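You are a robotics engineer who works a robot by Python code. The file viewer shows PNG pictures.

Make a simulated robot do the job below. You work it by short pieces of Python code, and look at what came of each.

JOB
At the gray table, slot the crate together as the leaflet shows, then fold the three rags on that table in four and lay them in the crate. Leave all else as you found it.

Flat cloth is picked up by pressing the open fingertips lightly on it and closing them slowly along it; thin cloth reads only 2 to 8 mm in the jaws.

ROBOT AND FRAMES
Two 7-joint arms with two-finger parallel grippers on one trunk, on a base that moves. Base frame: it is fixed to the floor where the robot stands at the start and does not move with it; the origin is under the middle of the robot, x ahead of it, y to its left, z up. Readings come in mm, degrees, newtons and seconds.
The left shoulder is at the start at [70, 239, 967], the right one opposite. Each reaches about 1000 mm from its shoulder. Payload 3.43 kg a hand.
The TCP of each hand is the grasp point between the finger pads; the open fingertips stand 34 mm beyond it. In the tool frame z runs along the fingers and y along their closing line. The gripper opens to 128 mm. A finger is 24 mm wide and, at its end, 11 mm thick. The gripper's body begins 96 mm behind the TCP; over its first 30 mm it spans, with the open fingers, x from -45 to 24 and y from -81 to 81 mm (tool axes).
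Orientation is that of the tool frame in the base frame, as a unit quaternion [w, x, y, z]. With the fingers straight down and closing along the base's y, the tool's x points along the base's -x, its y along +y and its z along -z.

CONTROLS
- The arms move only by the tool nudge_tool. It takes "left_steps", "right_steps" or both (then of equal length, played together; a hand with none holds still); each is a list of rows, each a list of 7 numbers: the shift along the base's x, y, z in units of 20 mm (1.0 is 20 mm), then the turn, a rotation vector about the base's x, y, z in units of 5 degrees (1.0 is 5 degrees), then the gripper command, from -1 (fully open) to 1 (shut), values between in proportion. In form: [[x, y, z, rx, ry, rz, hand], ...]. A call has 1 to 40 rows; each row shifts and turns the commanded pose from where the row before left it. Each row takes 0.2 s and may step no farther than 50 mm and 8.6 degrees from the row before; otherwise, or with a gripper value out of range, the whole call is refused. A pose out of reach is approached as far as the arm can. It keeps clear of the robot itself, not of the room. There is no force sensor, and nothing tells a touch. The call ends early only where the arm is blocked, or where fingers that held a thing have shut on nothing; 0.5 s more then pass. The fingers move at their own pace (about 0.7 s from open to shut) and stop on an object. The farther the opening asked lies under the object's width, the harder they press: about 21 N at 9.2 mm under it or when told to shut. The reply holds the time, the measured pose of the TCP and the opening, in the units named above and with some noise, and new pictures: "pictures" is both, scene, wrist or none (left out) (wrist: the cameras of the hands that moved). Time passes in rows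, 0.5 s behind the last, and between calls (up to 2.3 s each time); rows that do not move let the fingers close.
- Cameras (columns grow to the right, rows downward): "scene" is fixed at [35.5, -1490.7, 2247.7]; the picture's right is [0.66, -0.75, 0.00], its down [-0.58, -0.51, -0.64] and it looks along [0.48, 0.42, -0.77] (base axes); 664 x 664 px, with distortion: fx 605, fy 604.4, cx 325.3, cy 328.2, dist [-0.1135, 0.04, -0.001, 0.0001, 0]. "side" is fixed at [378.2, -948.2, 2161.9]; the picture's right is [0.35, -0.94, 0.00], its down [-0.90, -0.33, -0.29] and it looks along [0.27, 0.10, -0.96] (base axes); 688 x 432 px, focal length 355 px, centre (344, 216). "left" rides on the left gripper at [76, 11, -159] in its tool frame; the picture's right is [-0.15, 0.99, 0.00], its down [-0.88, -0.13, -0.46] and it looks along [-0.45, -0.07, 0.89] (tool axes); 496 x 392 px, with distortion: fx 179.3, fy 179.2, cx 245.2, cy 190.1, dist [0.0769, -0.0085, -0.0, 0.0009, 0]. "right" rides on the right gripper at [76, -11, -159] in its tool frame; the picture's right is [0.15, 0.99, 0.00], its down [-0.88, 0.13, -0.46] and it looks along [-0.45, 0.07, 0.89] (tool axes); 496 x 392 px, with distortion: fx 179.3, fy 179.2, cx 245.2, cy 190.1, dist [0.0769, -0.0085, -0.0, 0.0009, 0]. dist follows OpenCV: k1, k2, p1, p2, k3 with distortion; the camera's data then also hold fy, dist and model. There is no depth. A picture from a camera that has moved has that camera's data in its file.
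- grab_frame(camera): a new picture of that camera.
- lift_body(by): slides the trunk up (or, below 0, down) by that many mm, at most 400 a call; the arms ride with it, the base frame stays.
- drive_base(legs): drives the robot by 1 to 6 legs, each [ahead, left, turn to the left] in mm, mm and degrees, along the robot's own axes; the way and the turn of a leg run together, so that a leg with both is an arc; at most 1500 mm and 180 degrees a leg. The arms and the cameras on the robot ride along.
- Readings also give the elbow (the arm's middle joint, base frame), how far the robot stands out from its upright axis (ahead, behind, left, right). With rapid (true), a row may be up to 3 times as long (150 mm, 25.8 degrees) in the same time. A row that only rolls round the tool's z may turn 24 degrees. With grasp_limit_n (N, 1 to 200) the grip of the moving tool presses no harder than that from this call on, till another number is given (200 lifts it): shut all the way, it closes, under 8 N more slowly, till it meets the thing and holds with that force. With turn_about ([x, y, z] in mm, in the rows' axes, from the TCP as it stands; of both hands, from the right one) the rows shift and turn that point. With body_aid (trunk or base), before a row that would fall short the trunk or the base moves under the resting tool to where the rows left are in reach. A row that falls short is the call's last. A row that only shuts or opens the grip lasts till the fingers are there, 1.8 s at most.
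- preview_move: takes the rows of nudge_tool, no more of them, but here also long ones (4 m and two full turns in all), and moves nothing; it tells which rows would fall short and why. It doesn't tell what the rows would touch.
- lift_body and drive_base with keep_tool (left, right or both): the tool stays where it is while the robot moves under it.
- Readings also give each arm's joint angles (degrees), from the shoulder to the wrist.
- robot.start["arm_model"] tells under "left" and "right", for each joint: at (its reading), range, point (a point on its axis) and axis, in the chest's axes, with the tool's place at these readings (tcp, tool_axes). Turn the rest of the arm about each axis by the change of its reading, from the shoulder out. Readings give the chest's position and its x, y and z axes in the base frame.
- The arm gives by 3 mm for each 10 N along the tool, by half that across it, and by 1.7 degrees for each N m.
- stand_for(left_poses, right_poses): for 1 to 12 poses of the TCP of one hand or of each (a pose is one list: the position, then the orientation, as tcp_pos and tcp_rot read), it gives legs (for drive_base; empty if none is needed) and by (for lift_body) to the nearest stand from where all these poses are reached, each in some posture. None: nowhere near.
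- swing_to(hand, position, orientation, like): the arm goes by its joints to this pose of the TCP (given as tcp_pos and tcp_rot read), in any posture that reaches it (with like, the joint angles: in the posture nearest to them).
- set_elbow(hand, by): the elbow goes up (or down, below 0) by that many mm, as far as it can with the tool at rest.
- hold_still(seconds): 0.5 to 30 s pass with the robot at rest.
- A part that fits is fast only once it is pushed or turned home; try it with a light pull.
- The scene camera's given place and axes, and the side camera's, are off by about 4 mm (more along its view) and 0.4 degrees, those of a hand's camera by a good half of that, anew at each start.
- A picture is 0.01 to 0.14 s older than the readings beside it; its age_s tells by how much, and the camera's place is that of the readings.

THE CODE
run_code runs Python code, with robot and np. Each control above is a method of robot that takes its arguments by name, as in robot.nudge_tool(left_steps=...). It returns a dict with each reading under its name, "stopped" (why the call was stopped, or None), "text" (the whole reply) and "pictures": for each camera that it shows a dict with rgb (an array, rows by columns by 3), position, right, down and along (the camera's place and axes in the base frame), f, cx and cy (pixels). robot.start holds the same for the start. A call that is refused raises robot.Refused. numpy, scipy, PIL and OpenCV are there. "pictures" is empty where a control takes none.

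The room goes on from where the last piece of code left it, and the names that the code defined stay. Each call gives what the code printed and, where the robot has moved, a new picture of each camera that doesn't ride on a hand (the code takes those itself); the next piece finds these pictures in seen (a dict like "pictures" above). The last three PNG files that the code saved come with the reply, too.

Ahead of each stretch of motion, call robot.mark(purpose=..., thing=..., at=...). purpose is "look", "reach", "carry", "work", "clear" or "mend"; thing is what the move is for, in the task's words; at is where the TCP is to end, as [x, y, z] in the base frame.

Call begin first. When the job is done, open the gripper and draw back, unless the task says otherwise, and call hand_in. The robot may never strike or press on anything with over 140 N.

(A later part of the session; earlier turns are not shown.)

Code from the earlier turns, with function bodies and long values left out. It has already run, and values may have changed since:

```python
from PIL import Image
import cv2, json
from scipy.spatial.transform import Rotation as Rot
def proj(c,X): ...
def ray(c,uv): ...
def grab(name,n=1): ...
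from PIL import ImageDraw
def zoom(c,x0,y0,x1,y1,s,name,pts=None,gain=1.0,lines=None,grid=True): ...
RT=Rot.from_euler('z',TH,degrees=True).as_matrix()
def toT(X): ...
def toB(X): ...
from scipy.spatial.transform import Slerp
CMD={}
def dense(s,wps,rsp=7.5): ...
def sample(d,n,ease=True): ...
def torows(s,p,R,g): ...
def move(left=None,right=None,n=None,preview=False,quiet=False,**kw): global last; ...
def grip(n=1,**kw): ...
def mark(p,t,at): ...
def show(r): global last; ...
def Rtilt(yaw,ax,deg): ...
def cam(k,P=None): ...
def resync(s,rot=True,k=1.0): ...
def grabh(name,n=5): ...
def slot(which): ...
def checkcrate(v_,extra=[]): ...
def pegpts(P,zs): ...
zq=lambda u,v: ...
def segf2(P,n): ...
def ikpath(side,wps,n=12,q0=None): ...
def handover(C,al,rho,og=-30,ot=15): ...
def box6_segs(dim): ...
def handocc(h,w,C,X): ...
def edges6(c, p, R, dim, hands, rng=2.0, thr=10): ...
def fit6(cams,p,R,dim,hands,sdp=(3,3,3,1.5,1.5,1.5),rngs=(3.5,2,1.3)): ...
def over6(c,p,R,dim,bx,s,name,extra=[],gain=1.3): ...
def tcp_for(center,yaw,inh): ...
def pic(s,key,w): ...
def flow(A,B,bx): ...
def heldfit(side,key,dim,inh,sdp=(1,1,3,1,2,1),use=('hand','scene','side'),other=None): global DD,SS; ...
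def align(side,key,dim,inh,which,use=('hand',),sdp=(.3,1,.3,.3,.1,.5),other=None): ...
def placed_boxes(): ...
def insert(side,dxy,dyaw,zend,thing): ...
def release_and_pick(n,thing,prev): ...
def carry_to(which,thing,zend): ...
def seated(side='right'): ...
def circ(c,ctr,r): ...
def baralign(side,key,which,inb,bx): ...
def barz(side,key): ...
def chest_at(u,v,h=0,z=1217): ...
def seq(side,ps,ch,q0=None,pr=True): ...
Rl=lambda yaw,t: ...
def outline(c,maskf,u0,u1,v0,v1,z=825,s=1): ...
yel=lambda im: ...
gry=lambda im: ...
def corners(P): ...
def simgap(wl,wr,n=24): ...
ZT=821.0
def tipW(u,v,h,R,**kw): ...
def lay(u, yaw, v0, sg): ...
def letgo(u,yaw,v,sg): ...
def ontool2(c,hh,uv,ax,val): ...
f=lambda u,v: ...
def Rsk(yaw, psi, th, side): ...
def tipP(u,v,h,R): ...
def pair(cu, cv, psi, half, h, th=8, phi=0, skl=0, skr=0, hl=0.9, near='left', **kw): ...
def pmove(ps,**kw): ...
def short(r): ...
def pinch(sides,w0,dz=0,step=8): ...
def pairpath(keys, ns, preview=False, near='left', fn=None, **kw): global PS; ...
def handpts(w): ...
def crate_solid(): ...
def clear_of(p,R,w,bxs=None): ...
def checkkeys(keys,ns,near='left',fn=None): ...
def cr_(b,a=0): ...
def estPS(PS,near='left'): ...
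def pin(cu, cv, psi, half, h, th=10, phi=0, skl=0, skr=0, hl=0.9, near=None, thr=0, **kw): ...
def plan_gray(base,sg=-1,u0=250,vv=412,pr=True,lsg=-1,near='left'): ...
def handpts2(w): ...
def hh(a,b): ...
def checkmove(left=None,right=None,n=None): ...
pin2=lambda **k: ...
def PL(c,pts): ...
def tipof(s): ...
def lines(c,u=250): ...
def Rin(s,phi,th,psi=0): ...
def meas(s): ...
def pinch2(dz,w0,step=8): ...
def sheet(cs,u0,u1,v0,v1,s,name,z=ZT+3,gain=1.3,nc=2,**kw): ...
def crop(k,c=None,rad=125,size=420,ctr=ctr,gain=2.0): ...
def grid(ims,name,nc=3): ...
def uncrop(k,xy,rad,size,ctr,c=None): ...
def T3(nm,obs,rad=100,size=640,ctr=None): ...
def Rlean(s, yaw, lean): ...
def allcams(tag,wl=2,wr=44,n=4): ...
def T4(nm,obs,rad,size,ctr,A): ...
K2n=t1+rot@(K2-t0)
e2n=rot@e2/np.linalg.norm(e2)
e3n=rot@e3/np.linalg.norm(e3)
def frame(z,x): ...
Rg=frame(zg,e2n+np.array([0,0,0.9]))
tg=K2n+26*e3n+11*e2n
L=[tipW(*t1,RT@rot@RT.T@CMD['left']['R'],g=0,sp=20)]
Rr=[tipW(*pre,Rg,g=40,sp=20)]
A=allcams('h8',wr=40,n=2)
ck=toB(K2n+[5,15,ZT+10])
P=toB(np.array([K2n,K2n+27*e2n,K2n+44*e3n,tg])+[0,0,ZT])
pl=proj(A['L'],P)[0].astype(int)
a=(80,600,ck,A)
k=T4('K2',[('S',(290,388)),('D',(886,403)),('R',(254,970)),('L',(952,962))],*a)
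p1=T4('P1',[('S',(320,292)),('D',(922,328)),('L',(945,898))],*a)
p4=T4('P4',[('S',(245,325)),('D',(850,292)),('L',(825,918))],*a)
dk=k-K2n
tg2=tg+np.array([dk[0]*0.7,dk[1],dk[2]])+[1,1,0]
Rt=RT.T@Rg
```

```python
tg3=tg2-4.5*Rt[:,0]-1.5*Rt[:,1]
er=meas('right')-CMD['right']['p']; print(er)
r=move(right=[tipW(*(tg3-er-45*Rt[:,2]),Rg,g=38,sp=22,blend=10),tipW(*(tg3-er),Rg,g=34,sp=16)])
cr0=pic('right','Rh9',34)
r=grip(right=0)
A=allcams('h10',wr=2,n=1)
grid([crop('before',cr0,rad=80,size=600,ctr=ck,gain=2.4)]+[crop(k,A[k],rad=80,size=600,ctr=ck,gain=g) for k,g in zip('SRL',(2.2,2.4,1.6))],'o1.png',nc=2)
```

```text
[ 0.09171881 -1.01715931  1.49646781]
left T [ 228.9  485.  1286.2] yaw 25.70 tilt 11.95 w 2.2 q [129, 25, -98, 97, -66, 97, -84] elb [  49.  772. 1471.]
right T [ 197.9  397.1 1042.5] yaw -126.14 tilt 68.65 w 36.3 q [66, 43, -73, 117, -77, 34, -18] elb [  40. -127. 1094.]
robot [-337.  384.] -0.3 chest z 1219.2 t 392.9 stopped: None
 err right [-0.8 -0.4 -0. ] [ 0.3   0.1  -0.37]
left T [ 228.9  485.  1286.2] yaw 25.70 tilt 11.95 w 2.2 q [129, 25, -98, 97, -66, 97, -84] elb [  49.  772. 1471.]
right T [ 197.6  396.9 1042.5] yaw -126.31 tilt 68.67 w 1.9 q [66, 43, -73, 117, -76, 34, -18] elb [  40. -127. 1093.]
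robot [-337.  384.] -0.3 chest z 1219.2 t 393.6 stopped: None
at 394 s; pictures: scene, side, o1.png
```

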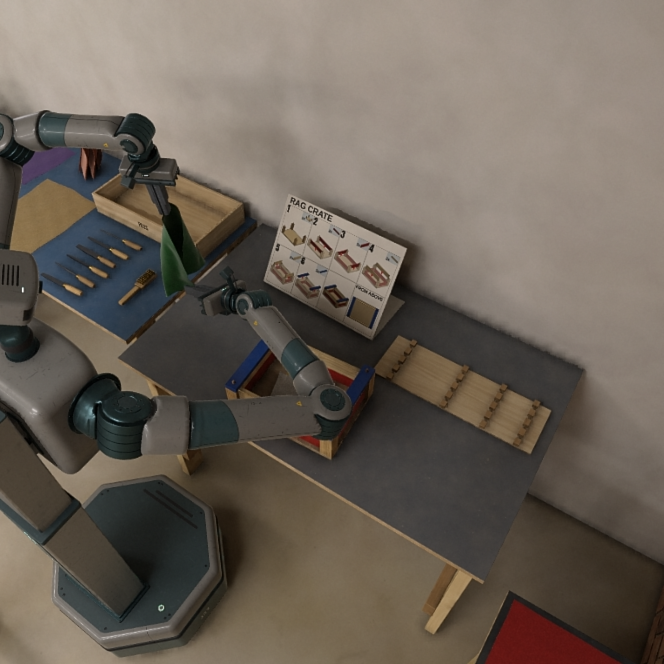

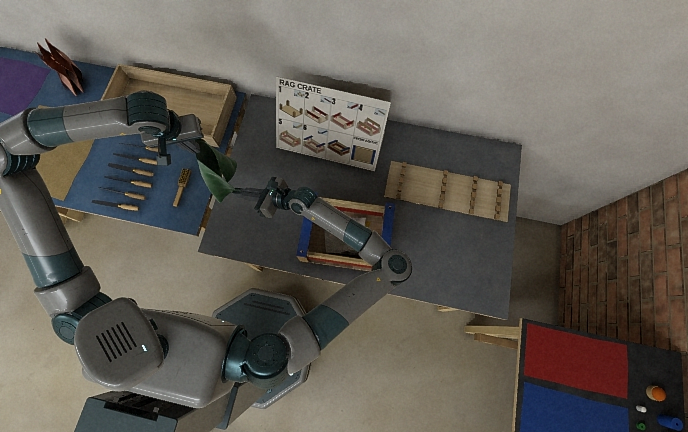

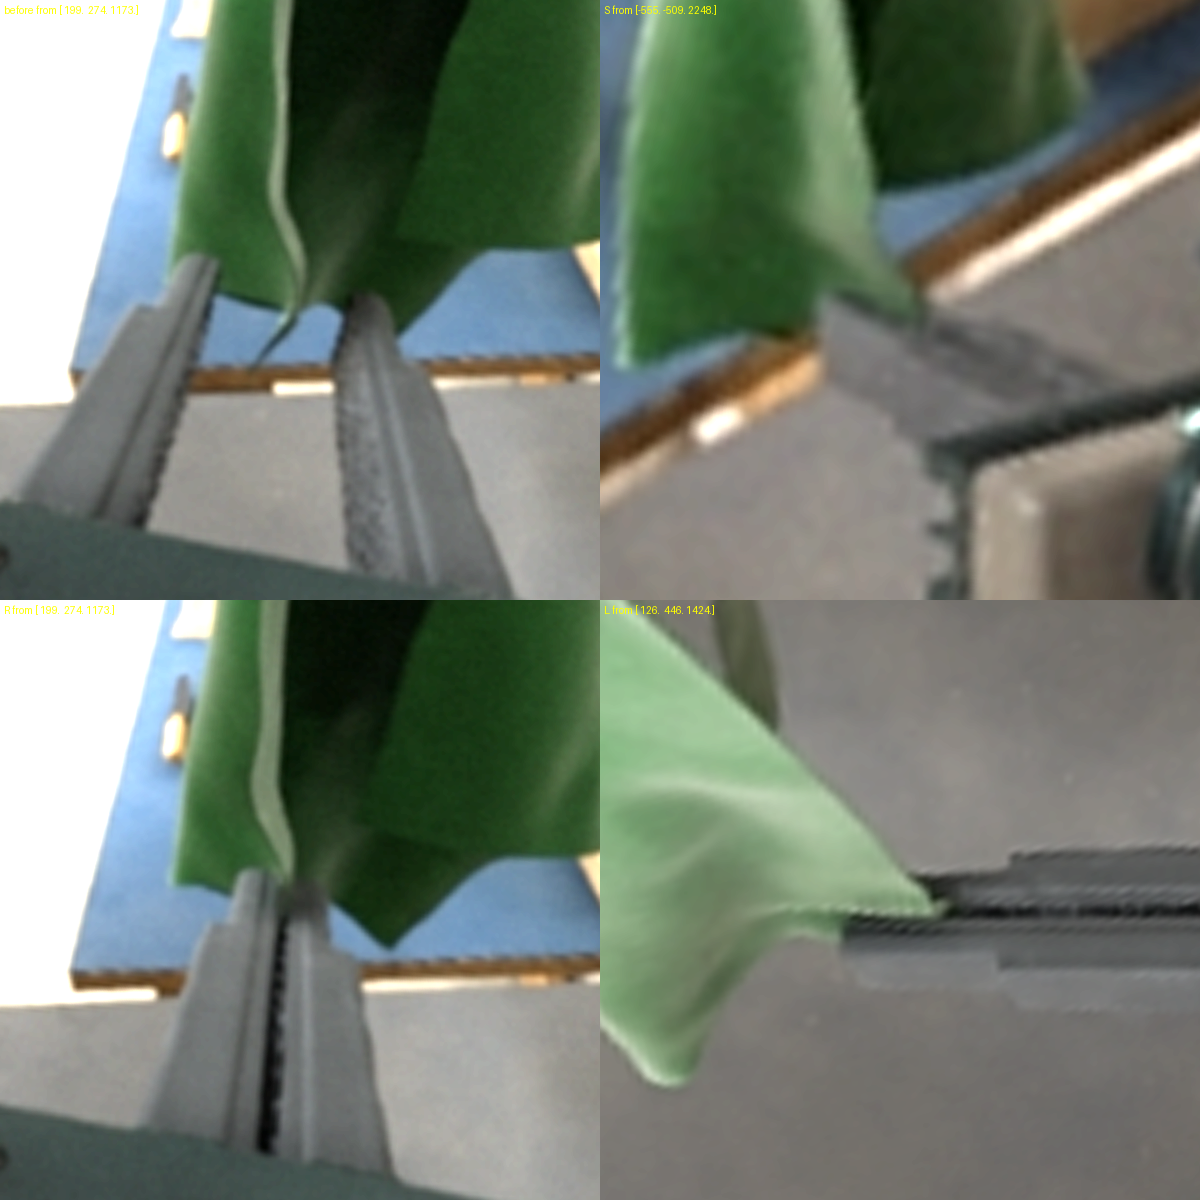

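```python
def play(st,preview=False,check=False,**kw):
    # st: list of {'left':(p,R,g),'right':(p,R,g)} one for each row
    if check:
        out=[]
        for x in st:
            y={s:(x[s][0],x[s][1],max(4,x[s][2])) for s in x}; cl=[clear_of(*y[s]) for s in y]
            out.append((round(hh(y['left'],y['right'])),round(min(c[0] for c in cl)),round(min(c[1] for c in cl))))
        print(len(st),'rows (hands, crate, table):',out)
    rows={s+'_steps':torows(s,[x[s][0] for x in st],[x[s][1] for x in st],[x[s][2] for x in st]) for s in('left','right')}
    if preview:
        print('max step',[ (round(max(np.linalg.norm(r[:3]) for r in v)*20),round(max(np.linalg.norm(r[3:6]) for r in v)*5,1)) for v in rows.values()])
        r=robot.preview_move(**rows); print(r['text']); return r
    r=robot.nudge_tool(**rows,**kw)
    for s in('left','right'): CMD[s]={'p':st[-1][s][0],'R':st[-1][s][1],'g':st[-1][s][2]}
    if short(r): print(r['text'])
    show(r)
    for s in('left','right'): print(' err',s,(toT(r[s+'_tcp_pos'])-CMD[s]['p']).round(1))
    return r
def ease(n):
    w=np.ones(n); w[0]=0.5; w[-1]=0.4; w[-2]=0.8; return np.cumsum(w)/w.sum()
def pin3(cu,cv,psi,half,h,th=28,phi=0,skl=0,skr=0,near=None,**kw): return pin(cu,cv,psi,half,h,th=th,phi=phi,skl=skl,skr=skr,hl=-10,thr=0,**kw)
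a0,b0=tipof('left'),tipof('right'); print(np.linalg.norm(a0-b0))
PS=dict(cu=170,cv=412,psi=0,half=118.5,h=305,th=28,phi=0,g=0)
o=pin3(170,412,0,118.5,305); a1,b1=[o[s]['p']+34*(RT.T@o[s]['R'][:,2]) for s in('left','right')]
sl={s:Slerp([0,1],Rot.from_matrix([CMD[s]['R'],o[s]['R']])) for s in o}; st=[]
d0,d1=a0-b0,a1-b1; l0,l1=np.linalg.norm(d0),np.linalg.norm(d1); ax=np.cross(d0,d1); an=np.arctan2(np.linalg.norm(ax),d0@d1); ax/=np.linalg.norm(ax)
for t in ease(13):
    d=Rot.from_rotvec(ax*an*t).apply(d0/l0)*(l0+(l1-l0)*t-5*np.sin(np.pi*t)); c=(a0+b0)/2*(1-t)+(a1+b1)/2*t+[0,0,12*np.sin(np.pi*t)]
    x={}
    for s,sg in(('left',1),('right',-1)):
        R=sl[s](t).as_matrix(); x[s]=(c+sg*d/2-34*(RT.T@R[:,2]),R,0.)
    st.append(x)
play(st,preview=True,check=True)
```

```text
233.7869224345071
13 rows (hands, crate, table): [(183, 132, 199), (185, 143, 206), (187, 159, 215), (188, 178, 224), (184, 191, 234), (173, 188, 244), (163, 187, 254), (155, 187, 264), (146, 189, 274), (139, 193, 283), (131, 199, 293), (126, 204, 297), (123, 207, 289)]
max step [(19, np.float64(6.4)), (18, np.float64(6.0))]
every row is in reach
at 394 s; pictures: scene, side
```

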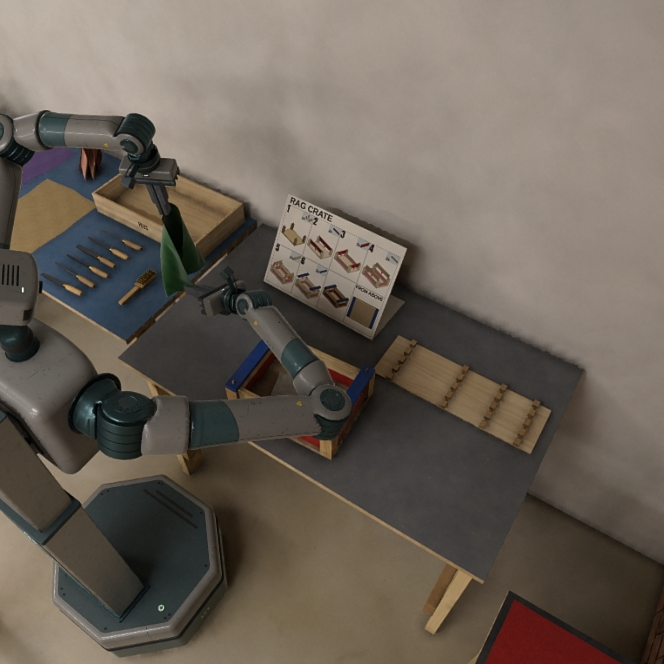

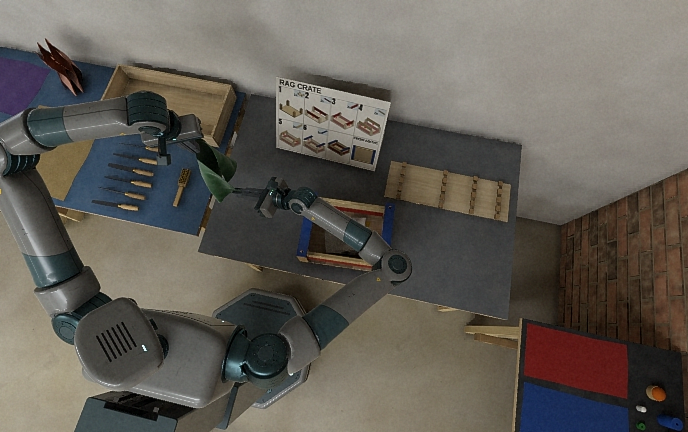

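```python
mark('work','green rag',st[-1]['left'][0])
r=play(st)
```

```text
left T [ 170.1  544.6 1145.7] yaw 89.75 tilt 27.97 w 2.2 q [119, 52, -105, 118, -58, 64, -30] elb [ -12.  942. 1350.]
right T [ 169.8  292.8 1160.1] yaw -90.33 tilt 0.11 w 1.9 q [109, 29, -86, 111, -70, 96, -6] elb [  99.  -36. 1349.]
robot [-337.  384.] -0.3 chest z 1218.5 t 398.3 stopped: None
 err left [ 0.1 -1.9 -0.3]
 err right [-0.2 -0.7  0.1]
at 398 s; pictures: scene, side
```

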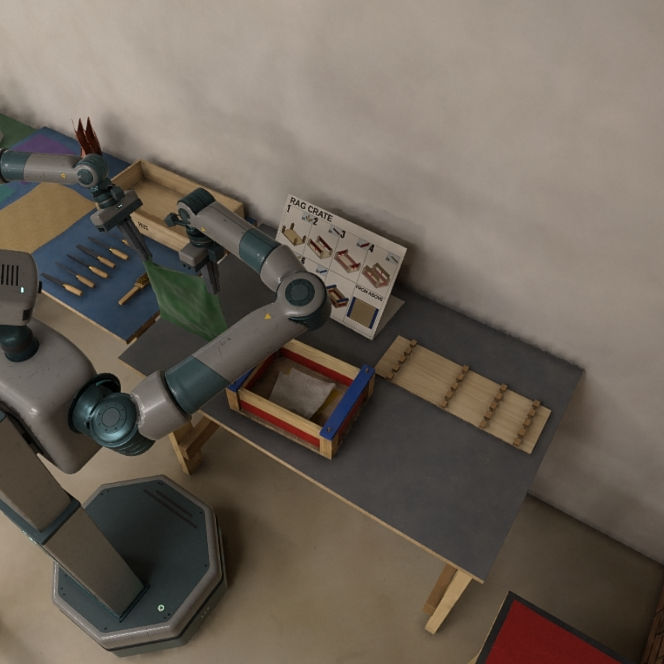

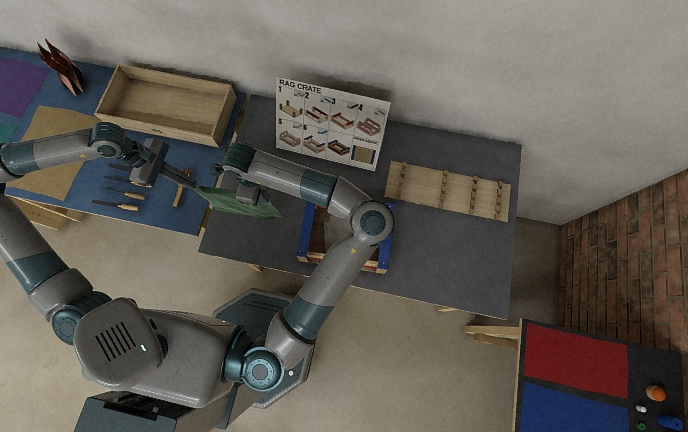

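```python
A=allcams('h11',wr=2,n=2)
ch=toB([170,412,ZT+180])
grid([crop(k,A[k],rad=200,size=600,ctr=ch,gain=1.8) for k in 'SD'],'o1.png',nc=2)
zoom(A['L'],140,0,350,220,4,'o2.png',gain=1.6); zoom(A['R'],140,0,350,220,4,'o3.png',gain=1.6)
```

```text
at 399 s; pictures: o1.png, o2.png, o3.png
```

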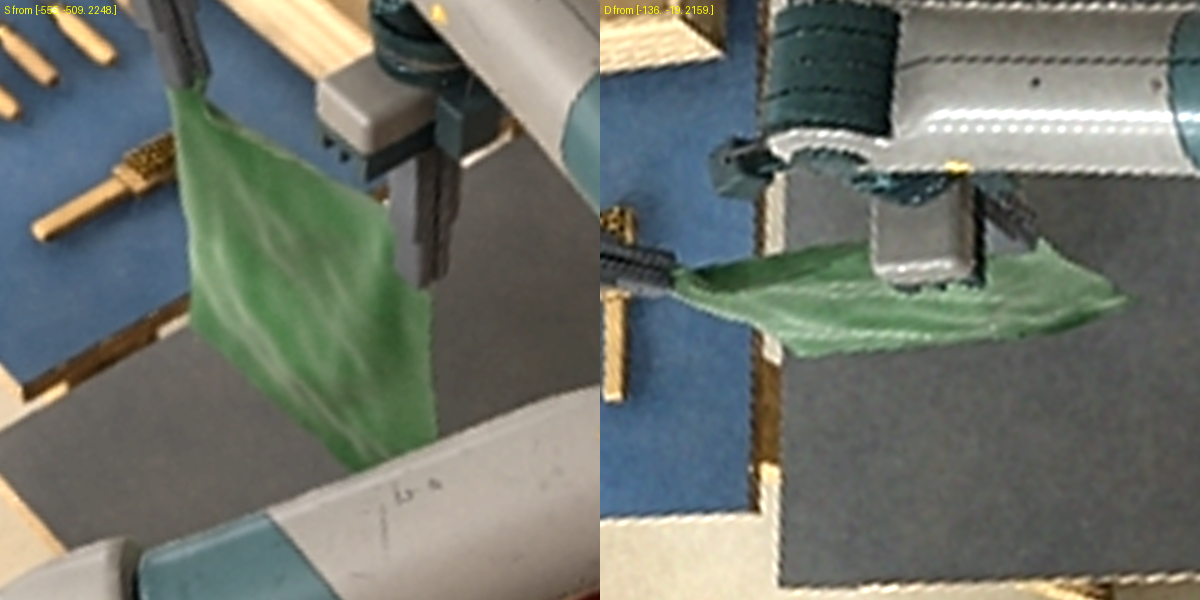

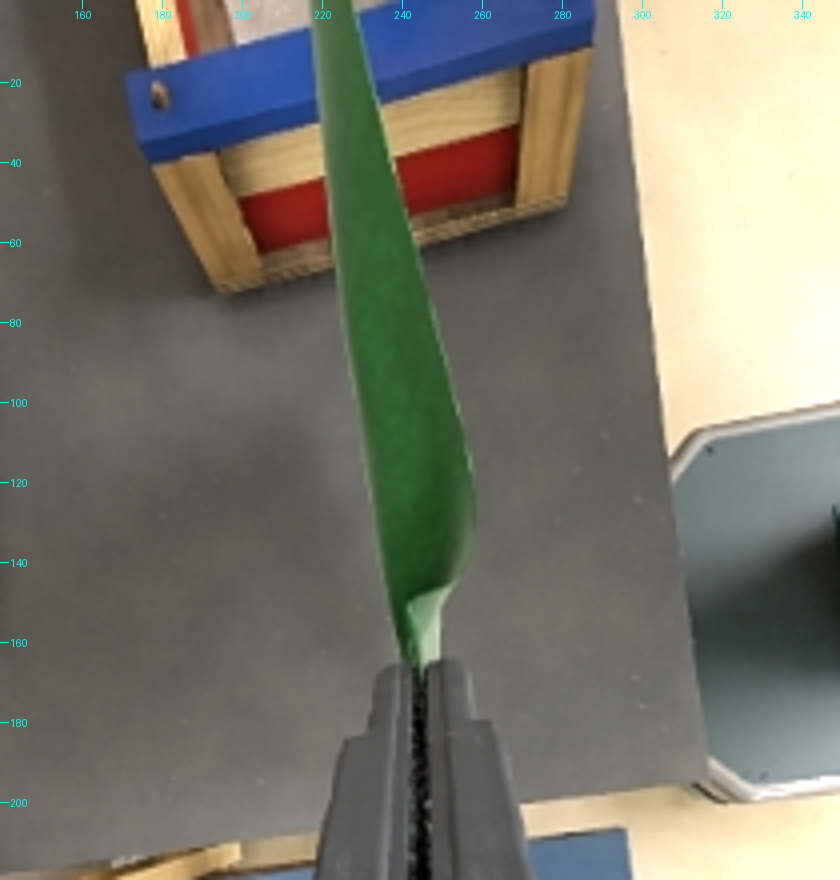

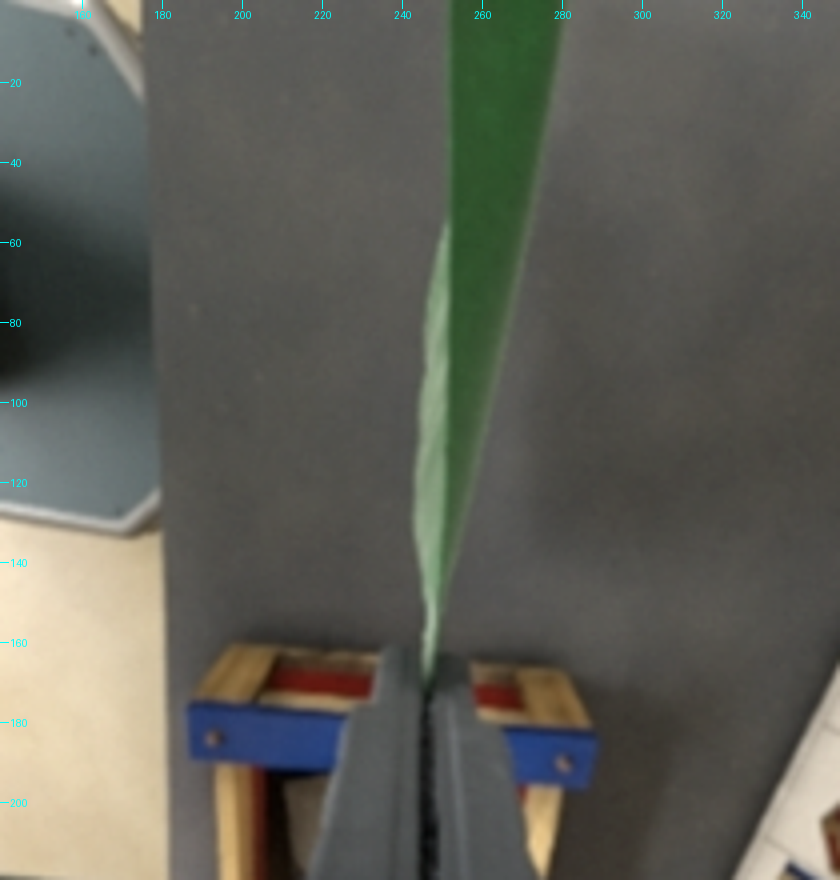

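```python
a=(200,600,ch,A)
T4('BL',[('S',(192,328)),('D',(795,356))],*a)
def onplane(c,uv,n,p):
    o=toT(np.array(c['position'])); d=RT.T@ray(c,[uv])[0]; return o+d*((np.array(p)-o)@n/(d@n))-[0,0,ZT]
for u in(165,170,175): print(onplane(*uncrop('D',(1137,298),200,600,ch,A['D']),np.array([1,0,0.]),[u,0,0]).round())
def orthoU(c,u,v0,v1,h0,h1,s,gain=1.8):
    Wd=int((v1-v0)*s);H=int((h1-h0)*s); vv,hh_=np.meshgrid(v1-(np.arange(Wd)+.5)/s,h1-(np.arange(H)+.5)/s)
    p=proj(c,toB(np.stack([np.full(vv.size,u),vv.ravel(),hh_.ravel()+ZT],1))).astype(np.float32)
    im=Image.fromarray(np.clip(cv2.remap(c['rgb'],p[:,0].reshape(H,Wd),p[:,1].reshape(H,Wd),cv2.INTER_CUBIC)*gain,0,255).astype(np.uint8)); d=ImageDraw.Draw(im)
    for v in range(v0//50*50+50,v1,50): d.line([(v1-v)*s,0,(v1-v)*s,8],fill=(0,255,255)); d.text(((v1-v)*s-8,9),str(v),fill=(0,255,255))
    for h in range(h0//50*50+50,h1,50): d.line([0,(h1-h)*s,8,(h1-h)*s],fill=(0,255,255)); d.text((10,(h1-h)*s-5),str(h),fill=(0,255,255))
    return im
c=grab('scene',6); c['name']='scene'; d=grab('side',6); d['name']='side'
grid([orthoU(cam(c),170,230,600,0,380,1.7),orthoU(cam(d),170,230,600,0,380,1.7)],'o1.png',nc=2)
zoom(A['L'],220,130,275,185,14,'o2.png',gain=1.8)
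```

```text
BL [174. 550.  31.] [[-0.9, 0.1], [0.7, -0.4]]
[165. 258. 149.]
[170. 263. 129.]
[175. 267. 109.]
at 399 s; pictures: o1.png, o2.png
```

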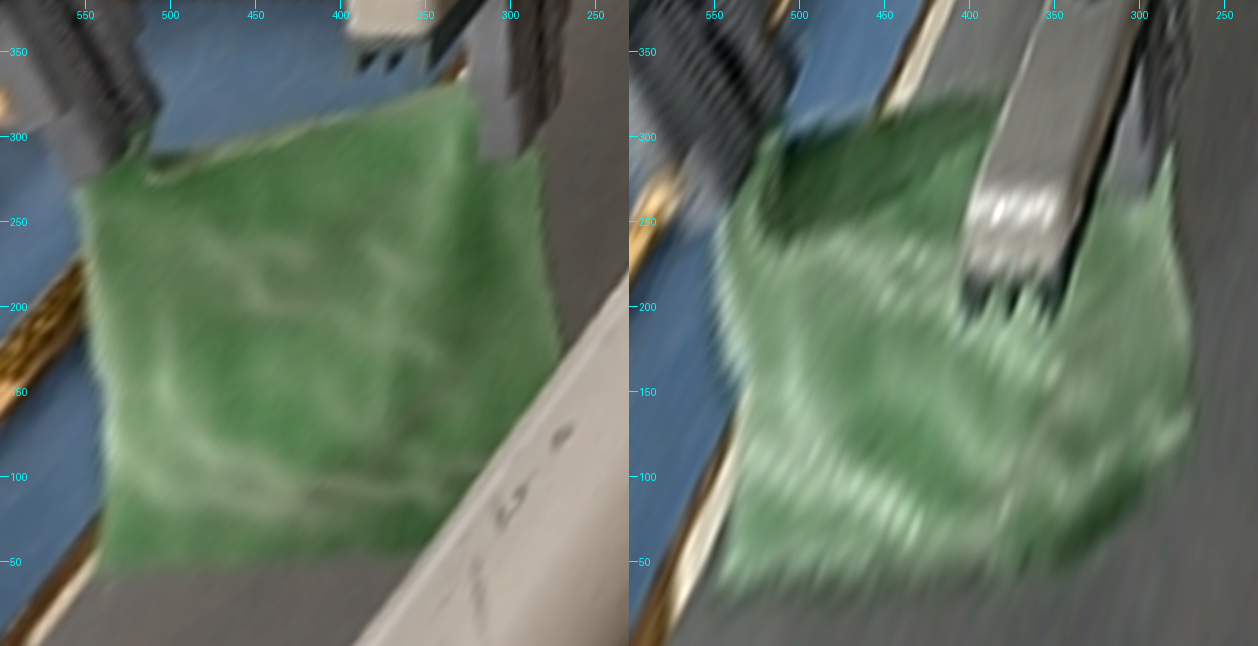

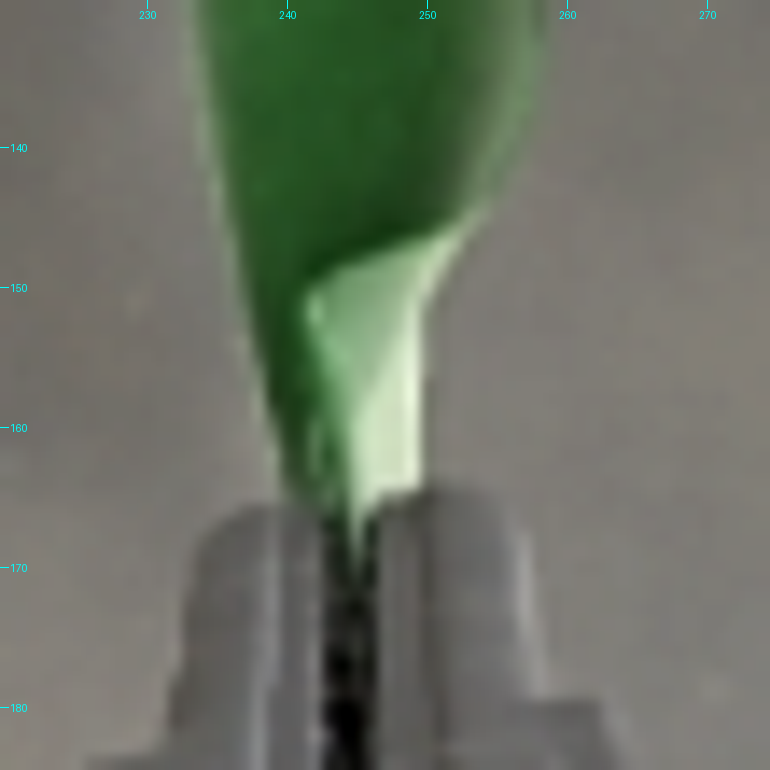

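```python
def pin4(cu,cv,psi,half,h,th=28,phi=0,skl=0,skr=0,near=None,**kw): return pin(cu,cv,psi,half,h,th=th,phi=phi,hl=skl,thr=skr,**kw)
PS=dict(cu=170,cv=412,psi=0,half=118.5,h=305,th=28,phi=0,skl=-10,skr=0,g=0)
keys=[PS,dict(cu=168,cv=408,h=260,half=124,th=37,skl=9),dict(cu=205,h=238),dict(cu=262,h=203),dict(cu=306,h=155),dict(cu=314,h=124,phi=4)]
ns=[4,3,3,3,2]
checkkeys(keys,ns,fn=pin4); pairpath(keys,ns,fn=pin4,preview=True)
mark('work','green rag',[312,550,980])
r=pairpath(keys,ns,fn=pin4)
A=allcams('h12',wr=2,n=3)
sheet([A[k] for k in 'LRDS'],110,380,230,590,1.7,'o1.png',gain=1.7)
```

```text
clearance (crate, table): [[193, 283], [181, 277], [171, 269], [162, 260], [155, 252], [149, 246], [142, 238], [133, 228], [122, 216], [111, 203], [100, 188], [88, 171], [79, 155], [73, 139], [71, 123]]
15 rows: every row is in reach
left T [312.1 549.8 980.4] yaw 86.90 tilt 37.29 w 2.2 q [96, 47, -106, 96, -60, 50, -56] elb [  48.  915. 1240.]
right T [310.8 283.6 979.1] yaw -90.24 tilt 3.99 w 1.9 q [93, 26, -95, 94, -91, 85, -22] elb [ 130.  -16. 1238.]
robot [-337.  384.] -0.3 chest z 1218.0 t 402.4 stopped: None
 err left [ 0.  -2.7 -0.7]
 err right [-0.8 -0.4  0.2]
at 402 s; pictures: scene, side, o1.png
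```

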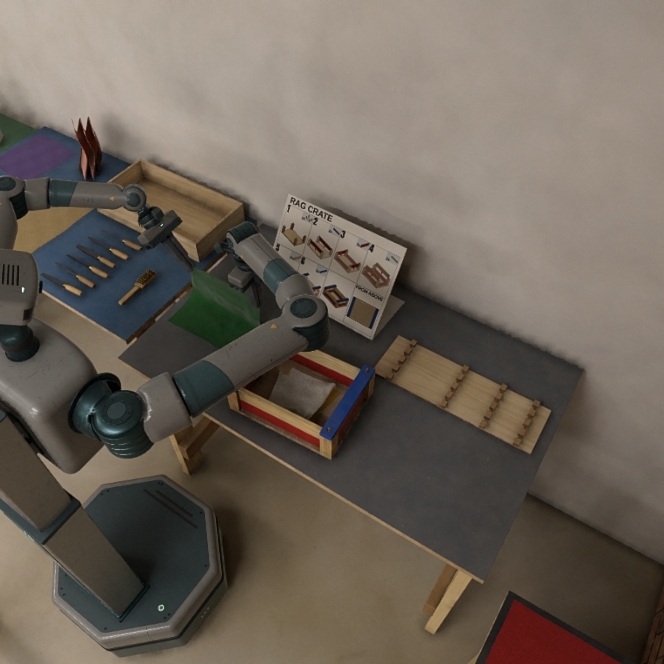

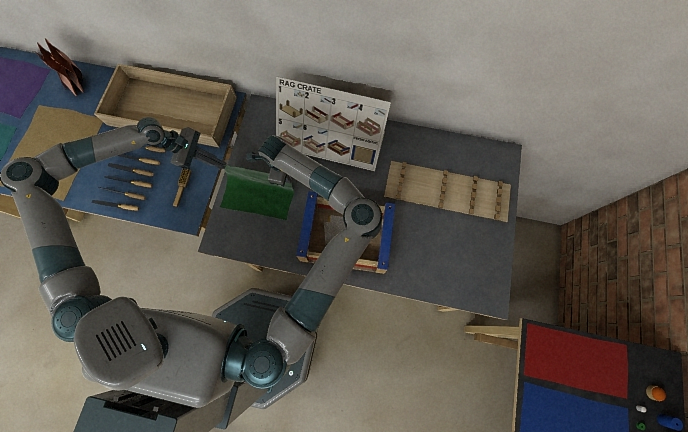

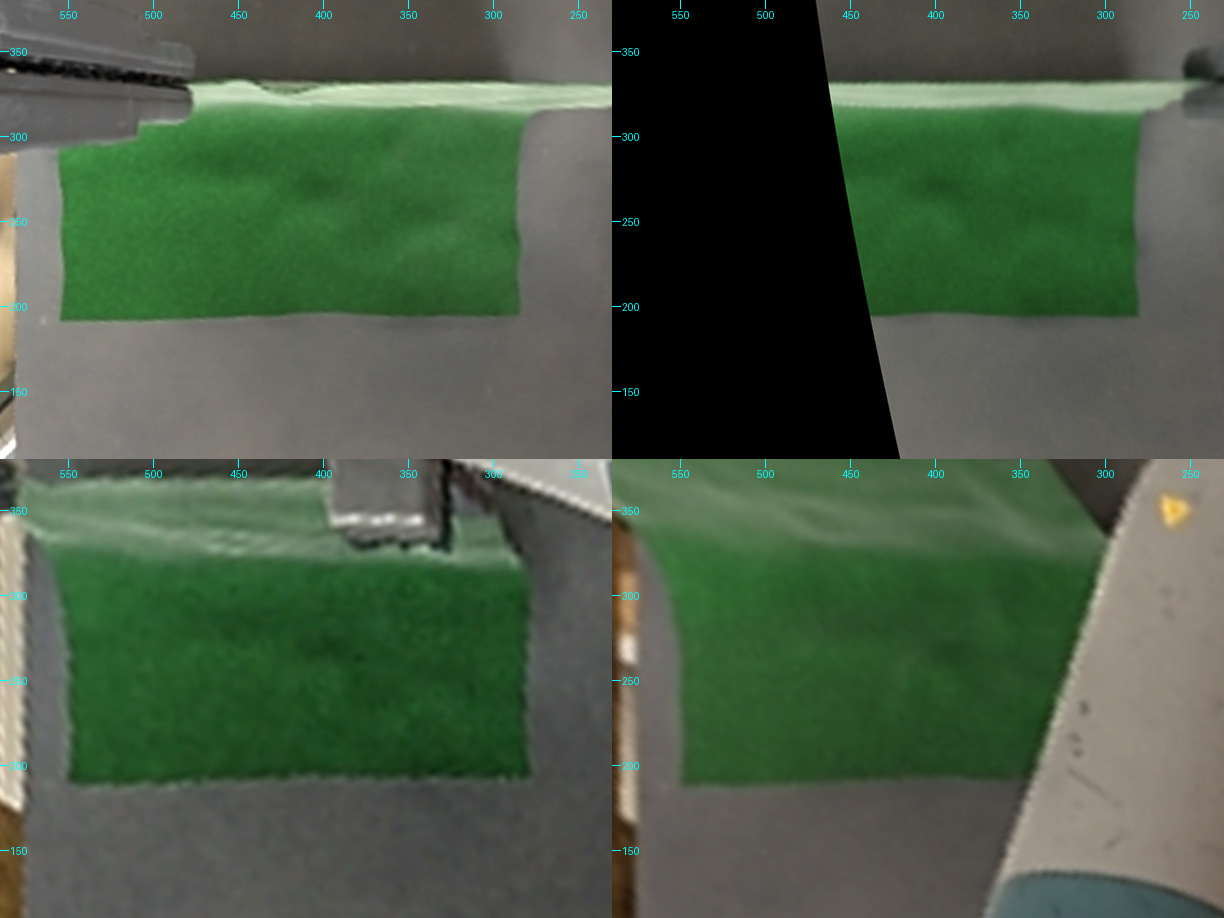

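```python
keys=[PS,dict(cu=292,cv=410,h=108,phi=12,psi=0.6),dict(cu=250,cv=413,h=66,phi=22,psi=1.8,skl=7.5),dict(cu=212,cv=415.5,h=12,phi=30,psi=3,skl=6,half=123.7)]
ns=[2,3,5]
checkkeys(keys,ns,fn=pin4); pairpath(keys,ns,fn=pin4,preview=True)
mark('work','green rag',[192,556,862])
r=pairpath(keys,ns,fn=pin4)
A=allcams('h13',wr=2,n=3)
sheet([A[k] for k in 'LRDS'],130,380,230,590,1.7,'o1.png',gain=1.7,pts=[(190.5,552),(193.5,281)])
grid([zoom(A[k],185,110,305,230,5,'o2.png',gain=1.8) for k in 'LR'],'o2.png',nc=2)
```

```text
clearance (crate, table): [[70, 115], [71, 105], [72, 92], [74, 76], [75, 61], [71, 49], [61, 37], [54, 25], [49, 15], [47, 5]]
10 rows: every row is in reach
left T [191.3 556.7 862.3] yaw 72.35 tilt 46.41 w 2.2 q [75, 61, -107, 127, -142, 29, -7] elb [ -41.  982. 1150.]
right T [200.4 290.8 862.6] yaw -87.43 tilt 29.90 w 1.9 q [82, 29, -108, 128, -140, 83, 14] elb [ 114.  -41. 1155.]
robot [-337.  384.] -0.3 chest z 1218.8 t 405.0 stopped: None
 err left [ 0.4 -2.  -0.2]
 err right [-1.1 -0.3  0.2]
at 405 s; pictures: scene, side, o1.png, o2.png
```

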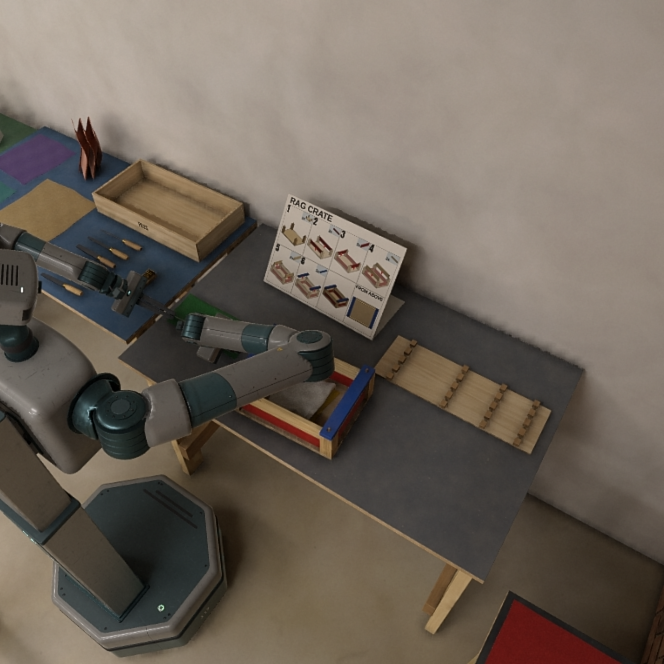

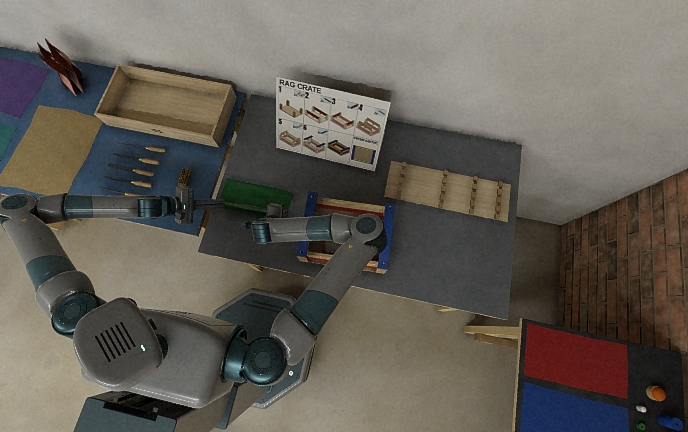

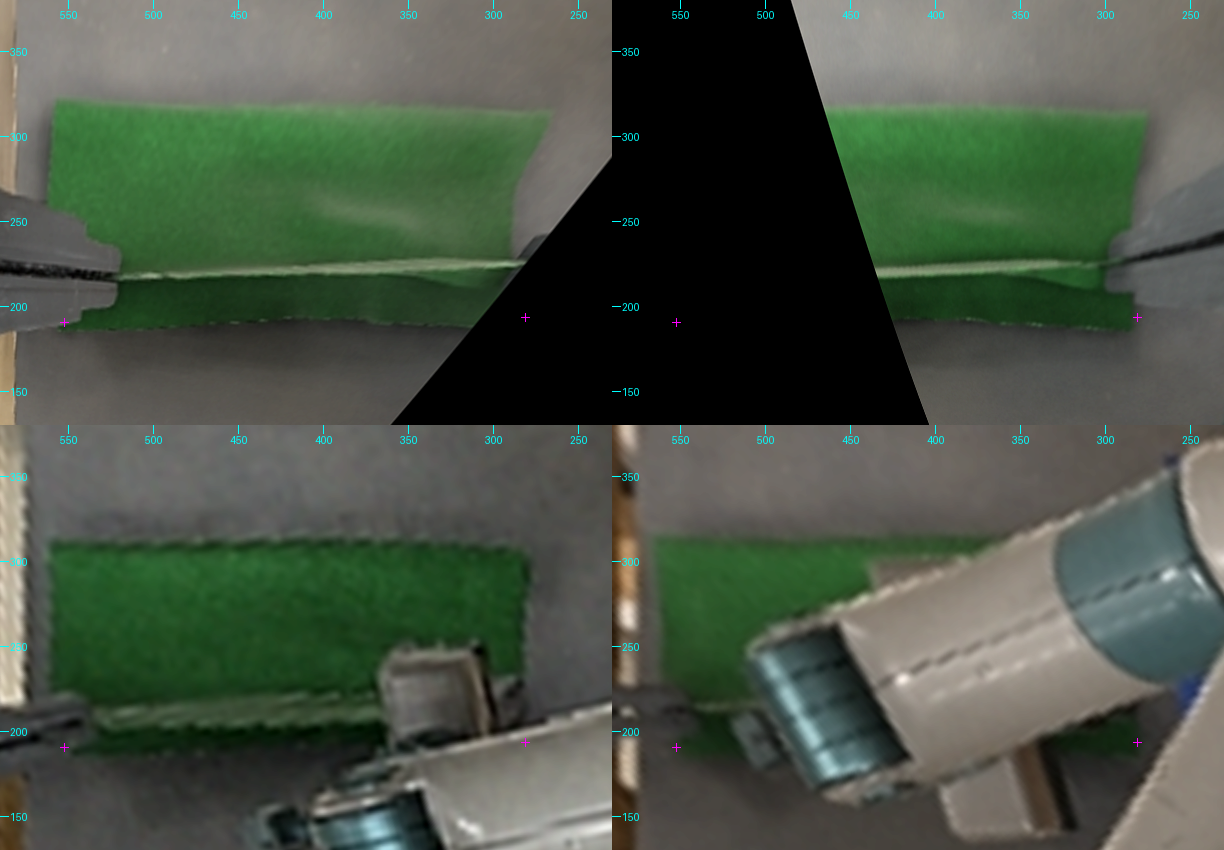

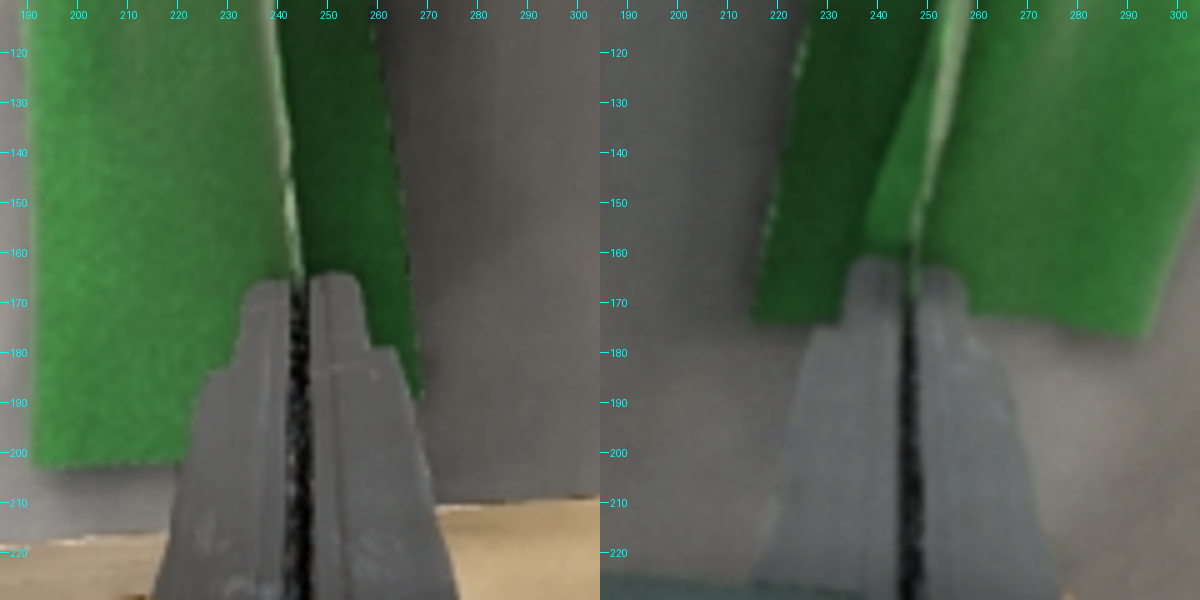

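```python
t=tipof('right'); tl=tipof('left'); RL0,RR0=CMD['left']['R'],CMD['right']['R']
o=pair(246,418,0,36,48,12,g=52,sp=30)
Rr=[tipW(t[0]-3,t[1],18,RR0,g=20,sp=3,blend=0),tipW(t[0]-30,t[1]-2,33,Rin('right',27,0,3),g=22,sp=16,blend=12),
    tipW(225,280,92,Rtilt(250,[0,1,0],-6),g=36,sp=36,blend=35),tipW(305,338,82,pair(0,0,24,0,0,8)['right']['R'],g=48,sp=36,blend=30),o['right']]
L=[tipW(tl[0]-3,tl[1]+1,24,RL0,g=20,sp=3,blend=0),tipW(tl[0]-27,tl[1]+6,40,Rin('left',26,34,2),g=22,sp=16,blend=12),
   tipW(190,540,88,Rin('left',10,14,-32),g=34,sp=30,blend=35),tipW(182,482,80,pair(0,0,22,0,0,8)['left']['R'],g=48,sp=32,blend=30),o['left']]
checkmove(L,Rr); move(L,Rr,preview=True)
ds={s:dense(s,w) for s,w in(('left',L),('right',Rr))}; sm={s:sample(d,60) for s,d in ds.items()}
mn=min(hh(*[(sm[s][0][i],sm[s][1][i],max(4,sm[s][2][i])) for s in sm]) for i in range(60)); print(mn)
```

```text
19 rows (hands, crate, table): [(167, 48, 6), (167, 48, 7), (167, 49, 9), (166, 53, 18), (160, 63, 29), (146, 71, 39), (132, 66, 50), (124, 63, 60), (122, 63, 68), (120, 65, 74), (114, 70, 77), (101, 75, 79), (91, 81, 79), (80, 89, 78), (60, 98, 77), (58, 116, 71), (56, 137, 61), (40, 157, 50), (37, 164, 46)]
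19 rows: every row is in reach
37.44856859138013
at 405 s; pictures: scene, side
```

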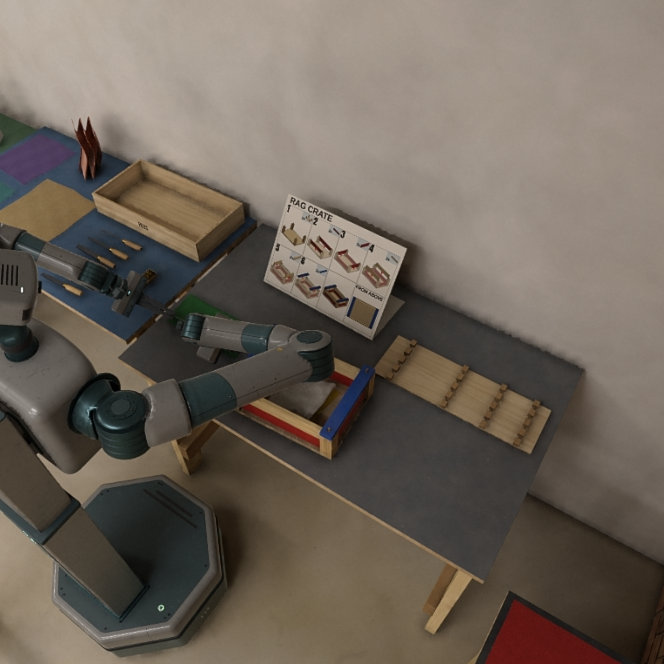

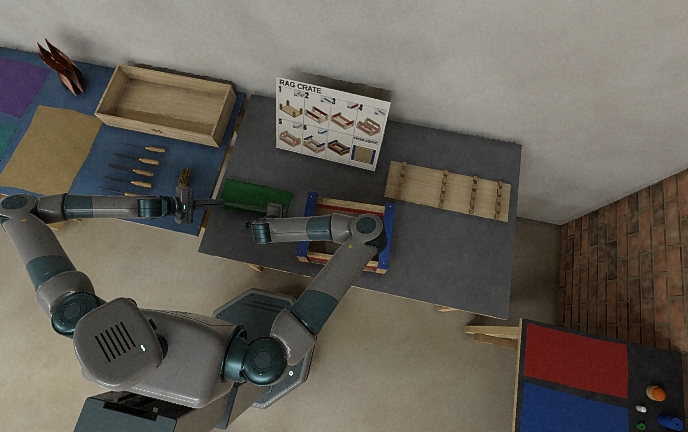

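```python
mark('clear','green rag',L[1]['p'])
r=move(L[:2],Rr[:2],n=5)
A=allcams('h14',wl=22,wr=22,n=3)
sheet([A[k] for k in 'LRDS'],130,380,230,590,1.7,'o1.png',gain=1.7)
grid([zoom(A[k],165,90,325,230,4,'o2.png',gain=1.8) for k in 'LR'],'o2.png',nc=2)
```

```text
left T [165.  562.  885.8] yaw 75.60 tilt 41.77 w 20.1 q [82, 62, -111, 132, -135, 34, -7] elb [ -44.  987. 1176.]
right T [171.8 288.1 885.3] yaw -87.28 tilt 27.18 w 20.8 q [84, 30, -106, 133, -134, 86, 16] elb [ 115.  -44. 1168.]
robot [-337.  384.] -0.3 chest z 1218.0 t 406.4 stopped: None
 err left [-0.5 -1.6 -0.5] [0.02 0.08 0.02]
 err right [-1.3 -1.   1. ] [-0.04 -0.18 -0.28]
at 406 s; pictures: scene, side, o1.png, o2.png
```

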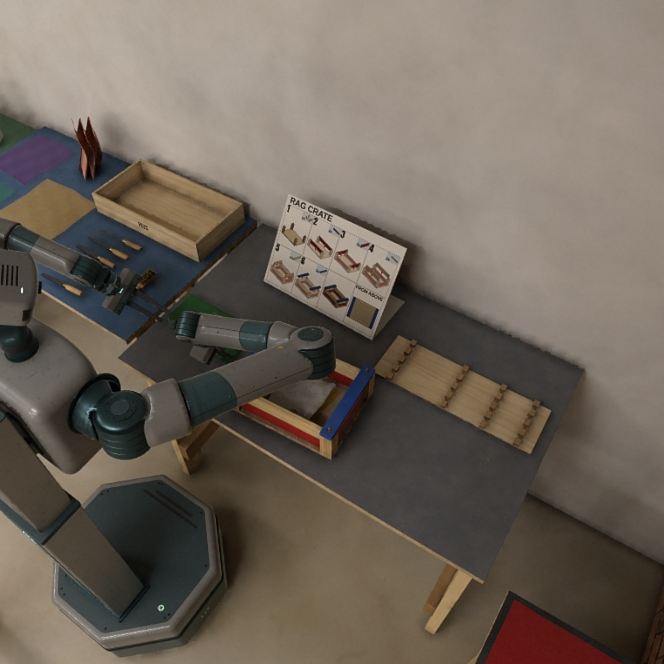

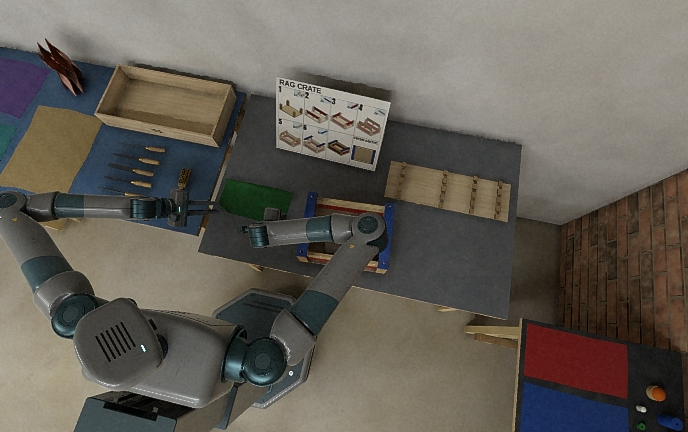

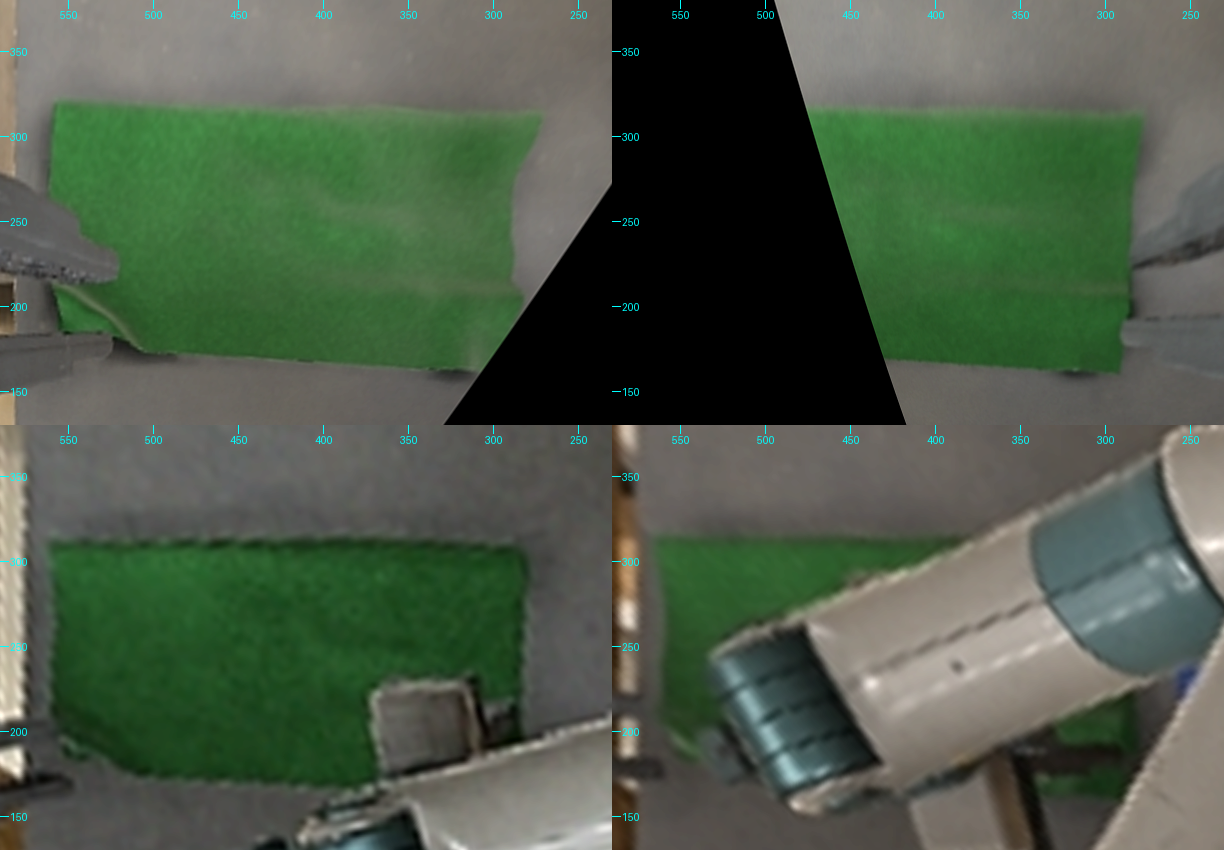

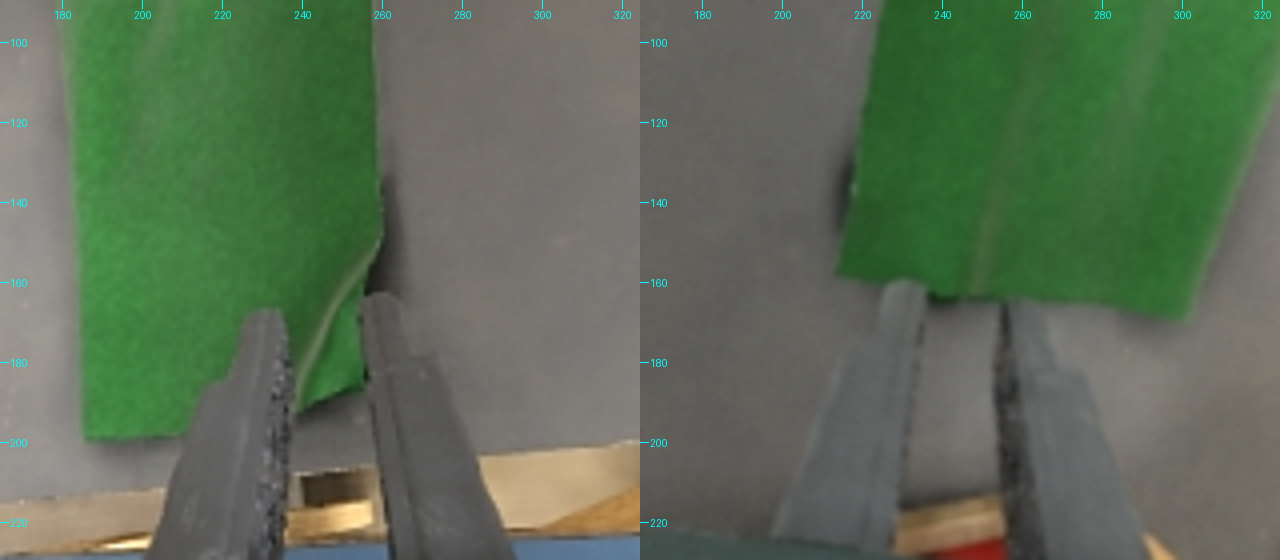

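```python
c=grab('scene',8); c['name']='scene'; A['S']=cam(c); d=grab('side',8); d['name']='side'; A['D']=cam(d); l=grab('left',5); l['name']='left'; A['L']=cam(l); rr=grab('right',5); rr['name']='right'; A['R']=cam(rr)
ck=toB([190,538,ZT+10]); ck2=toB([180,300,ZT+5])
grid([crop(k,A[k],rad=55,size=600,ctr=ck,gain=2.4) for k in 'SDL']+[crop('R',A['R'],rad=55,size=600,ctr=ck2,gain=2.6)],'o1.png',nc=2)
```

```text
at 406 s; pictures: o1.png
```

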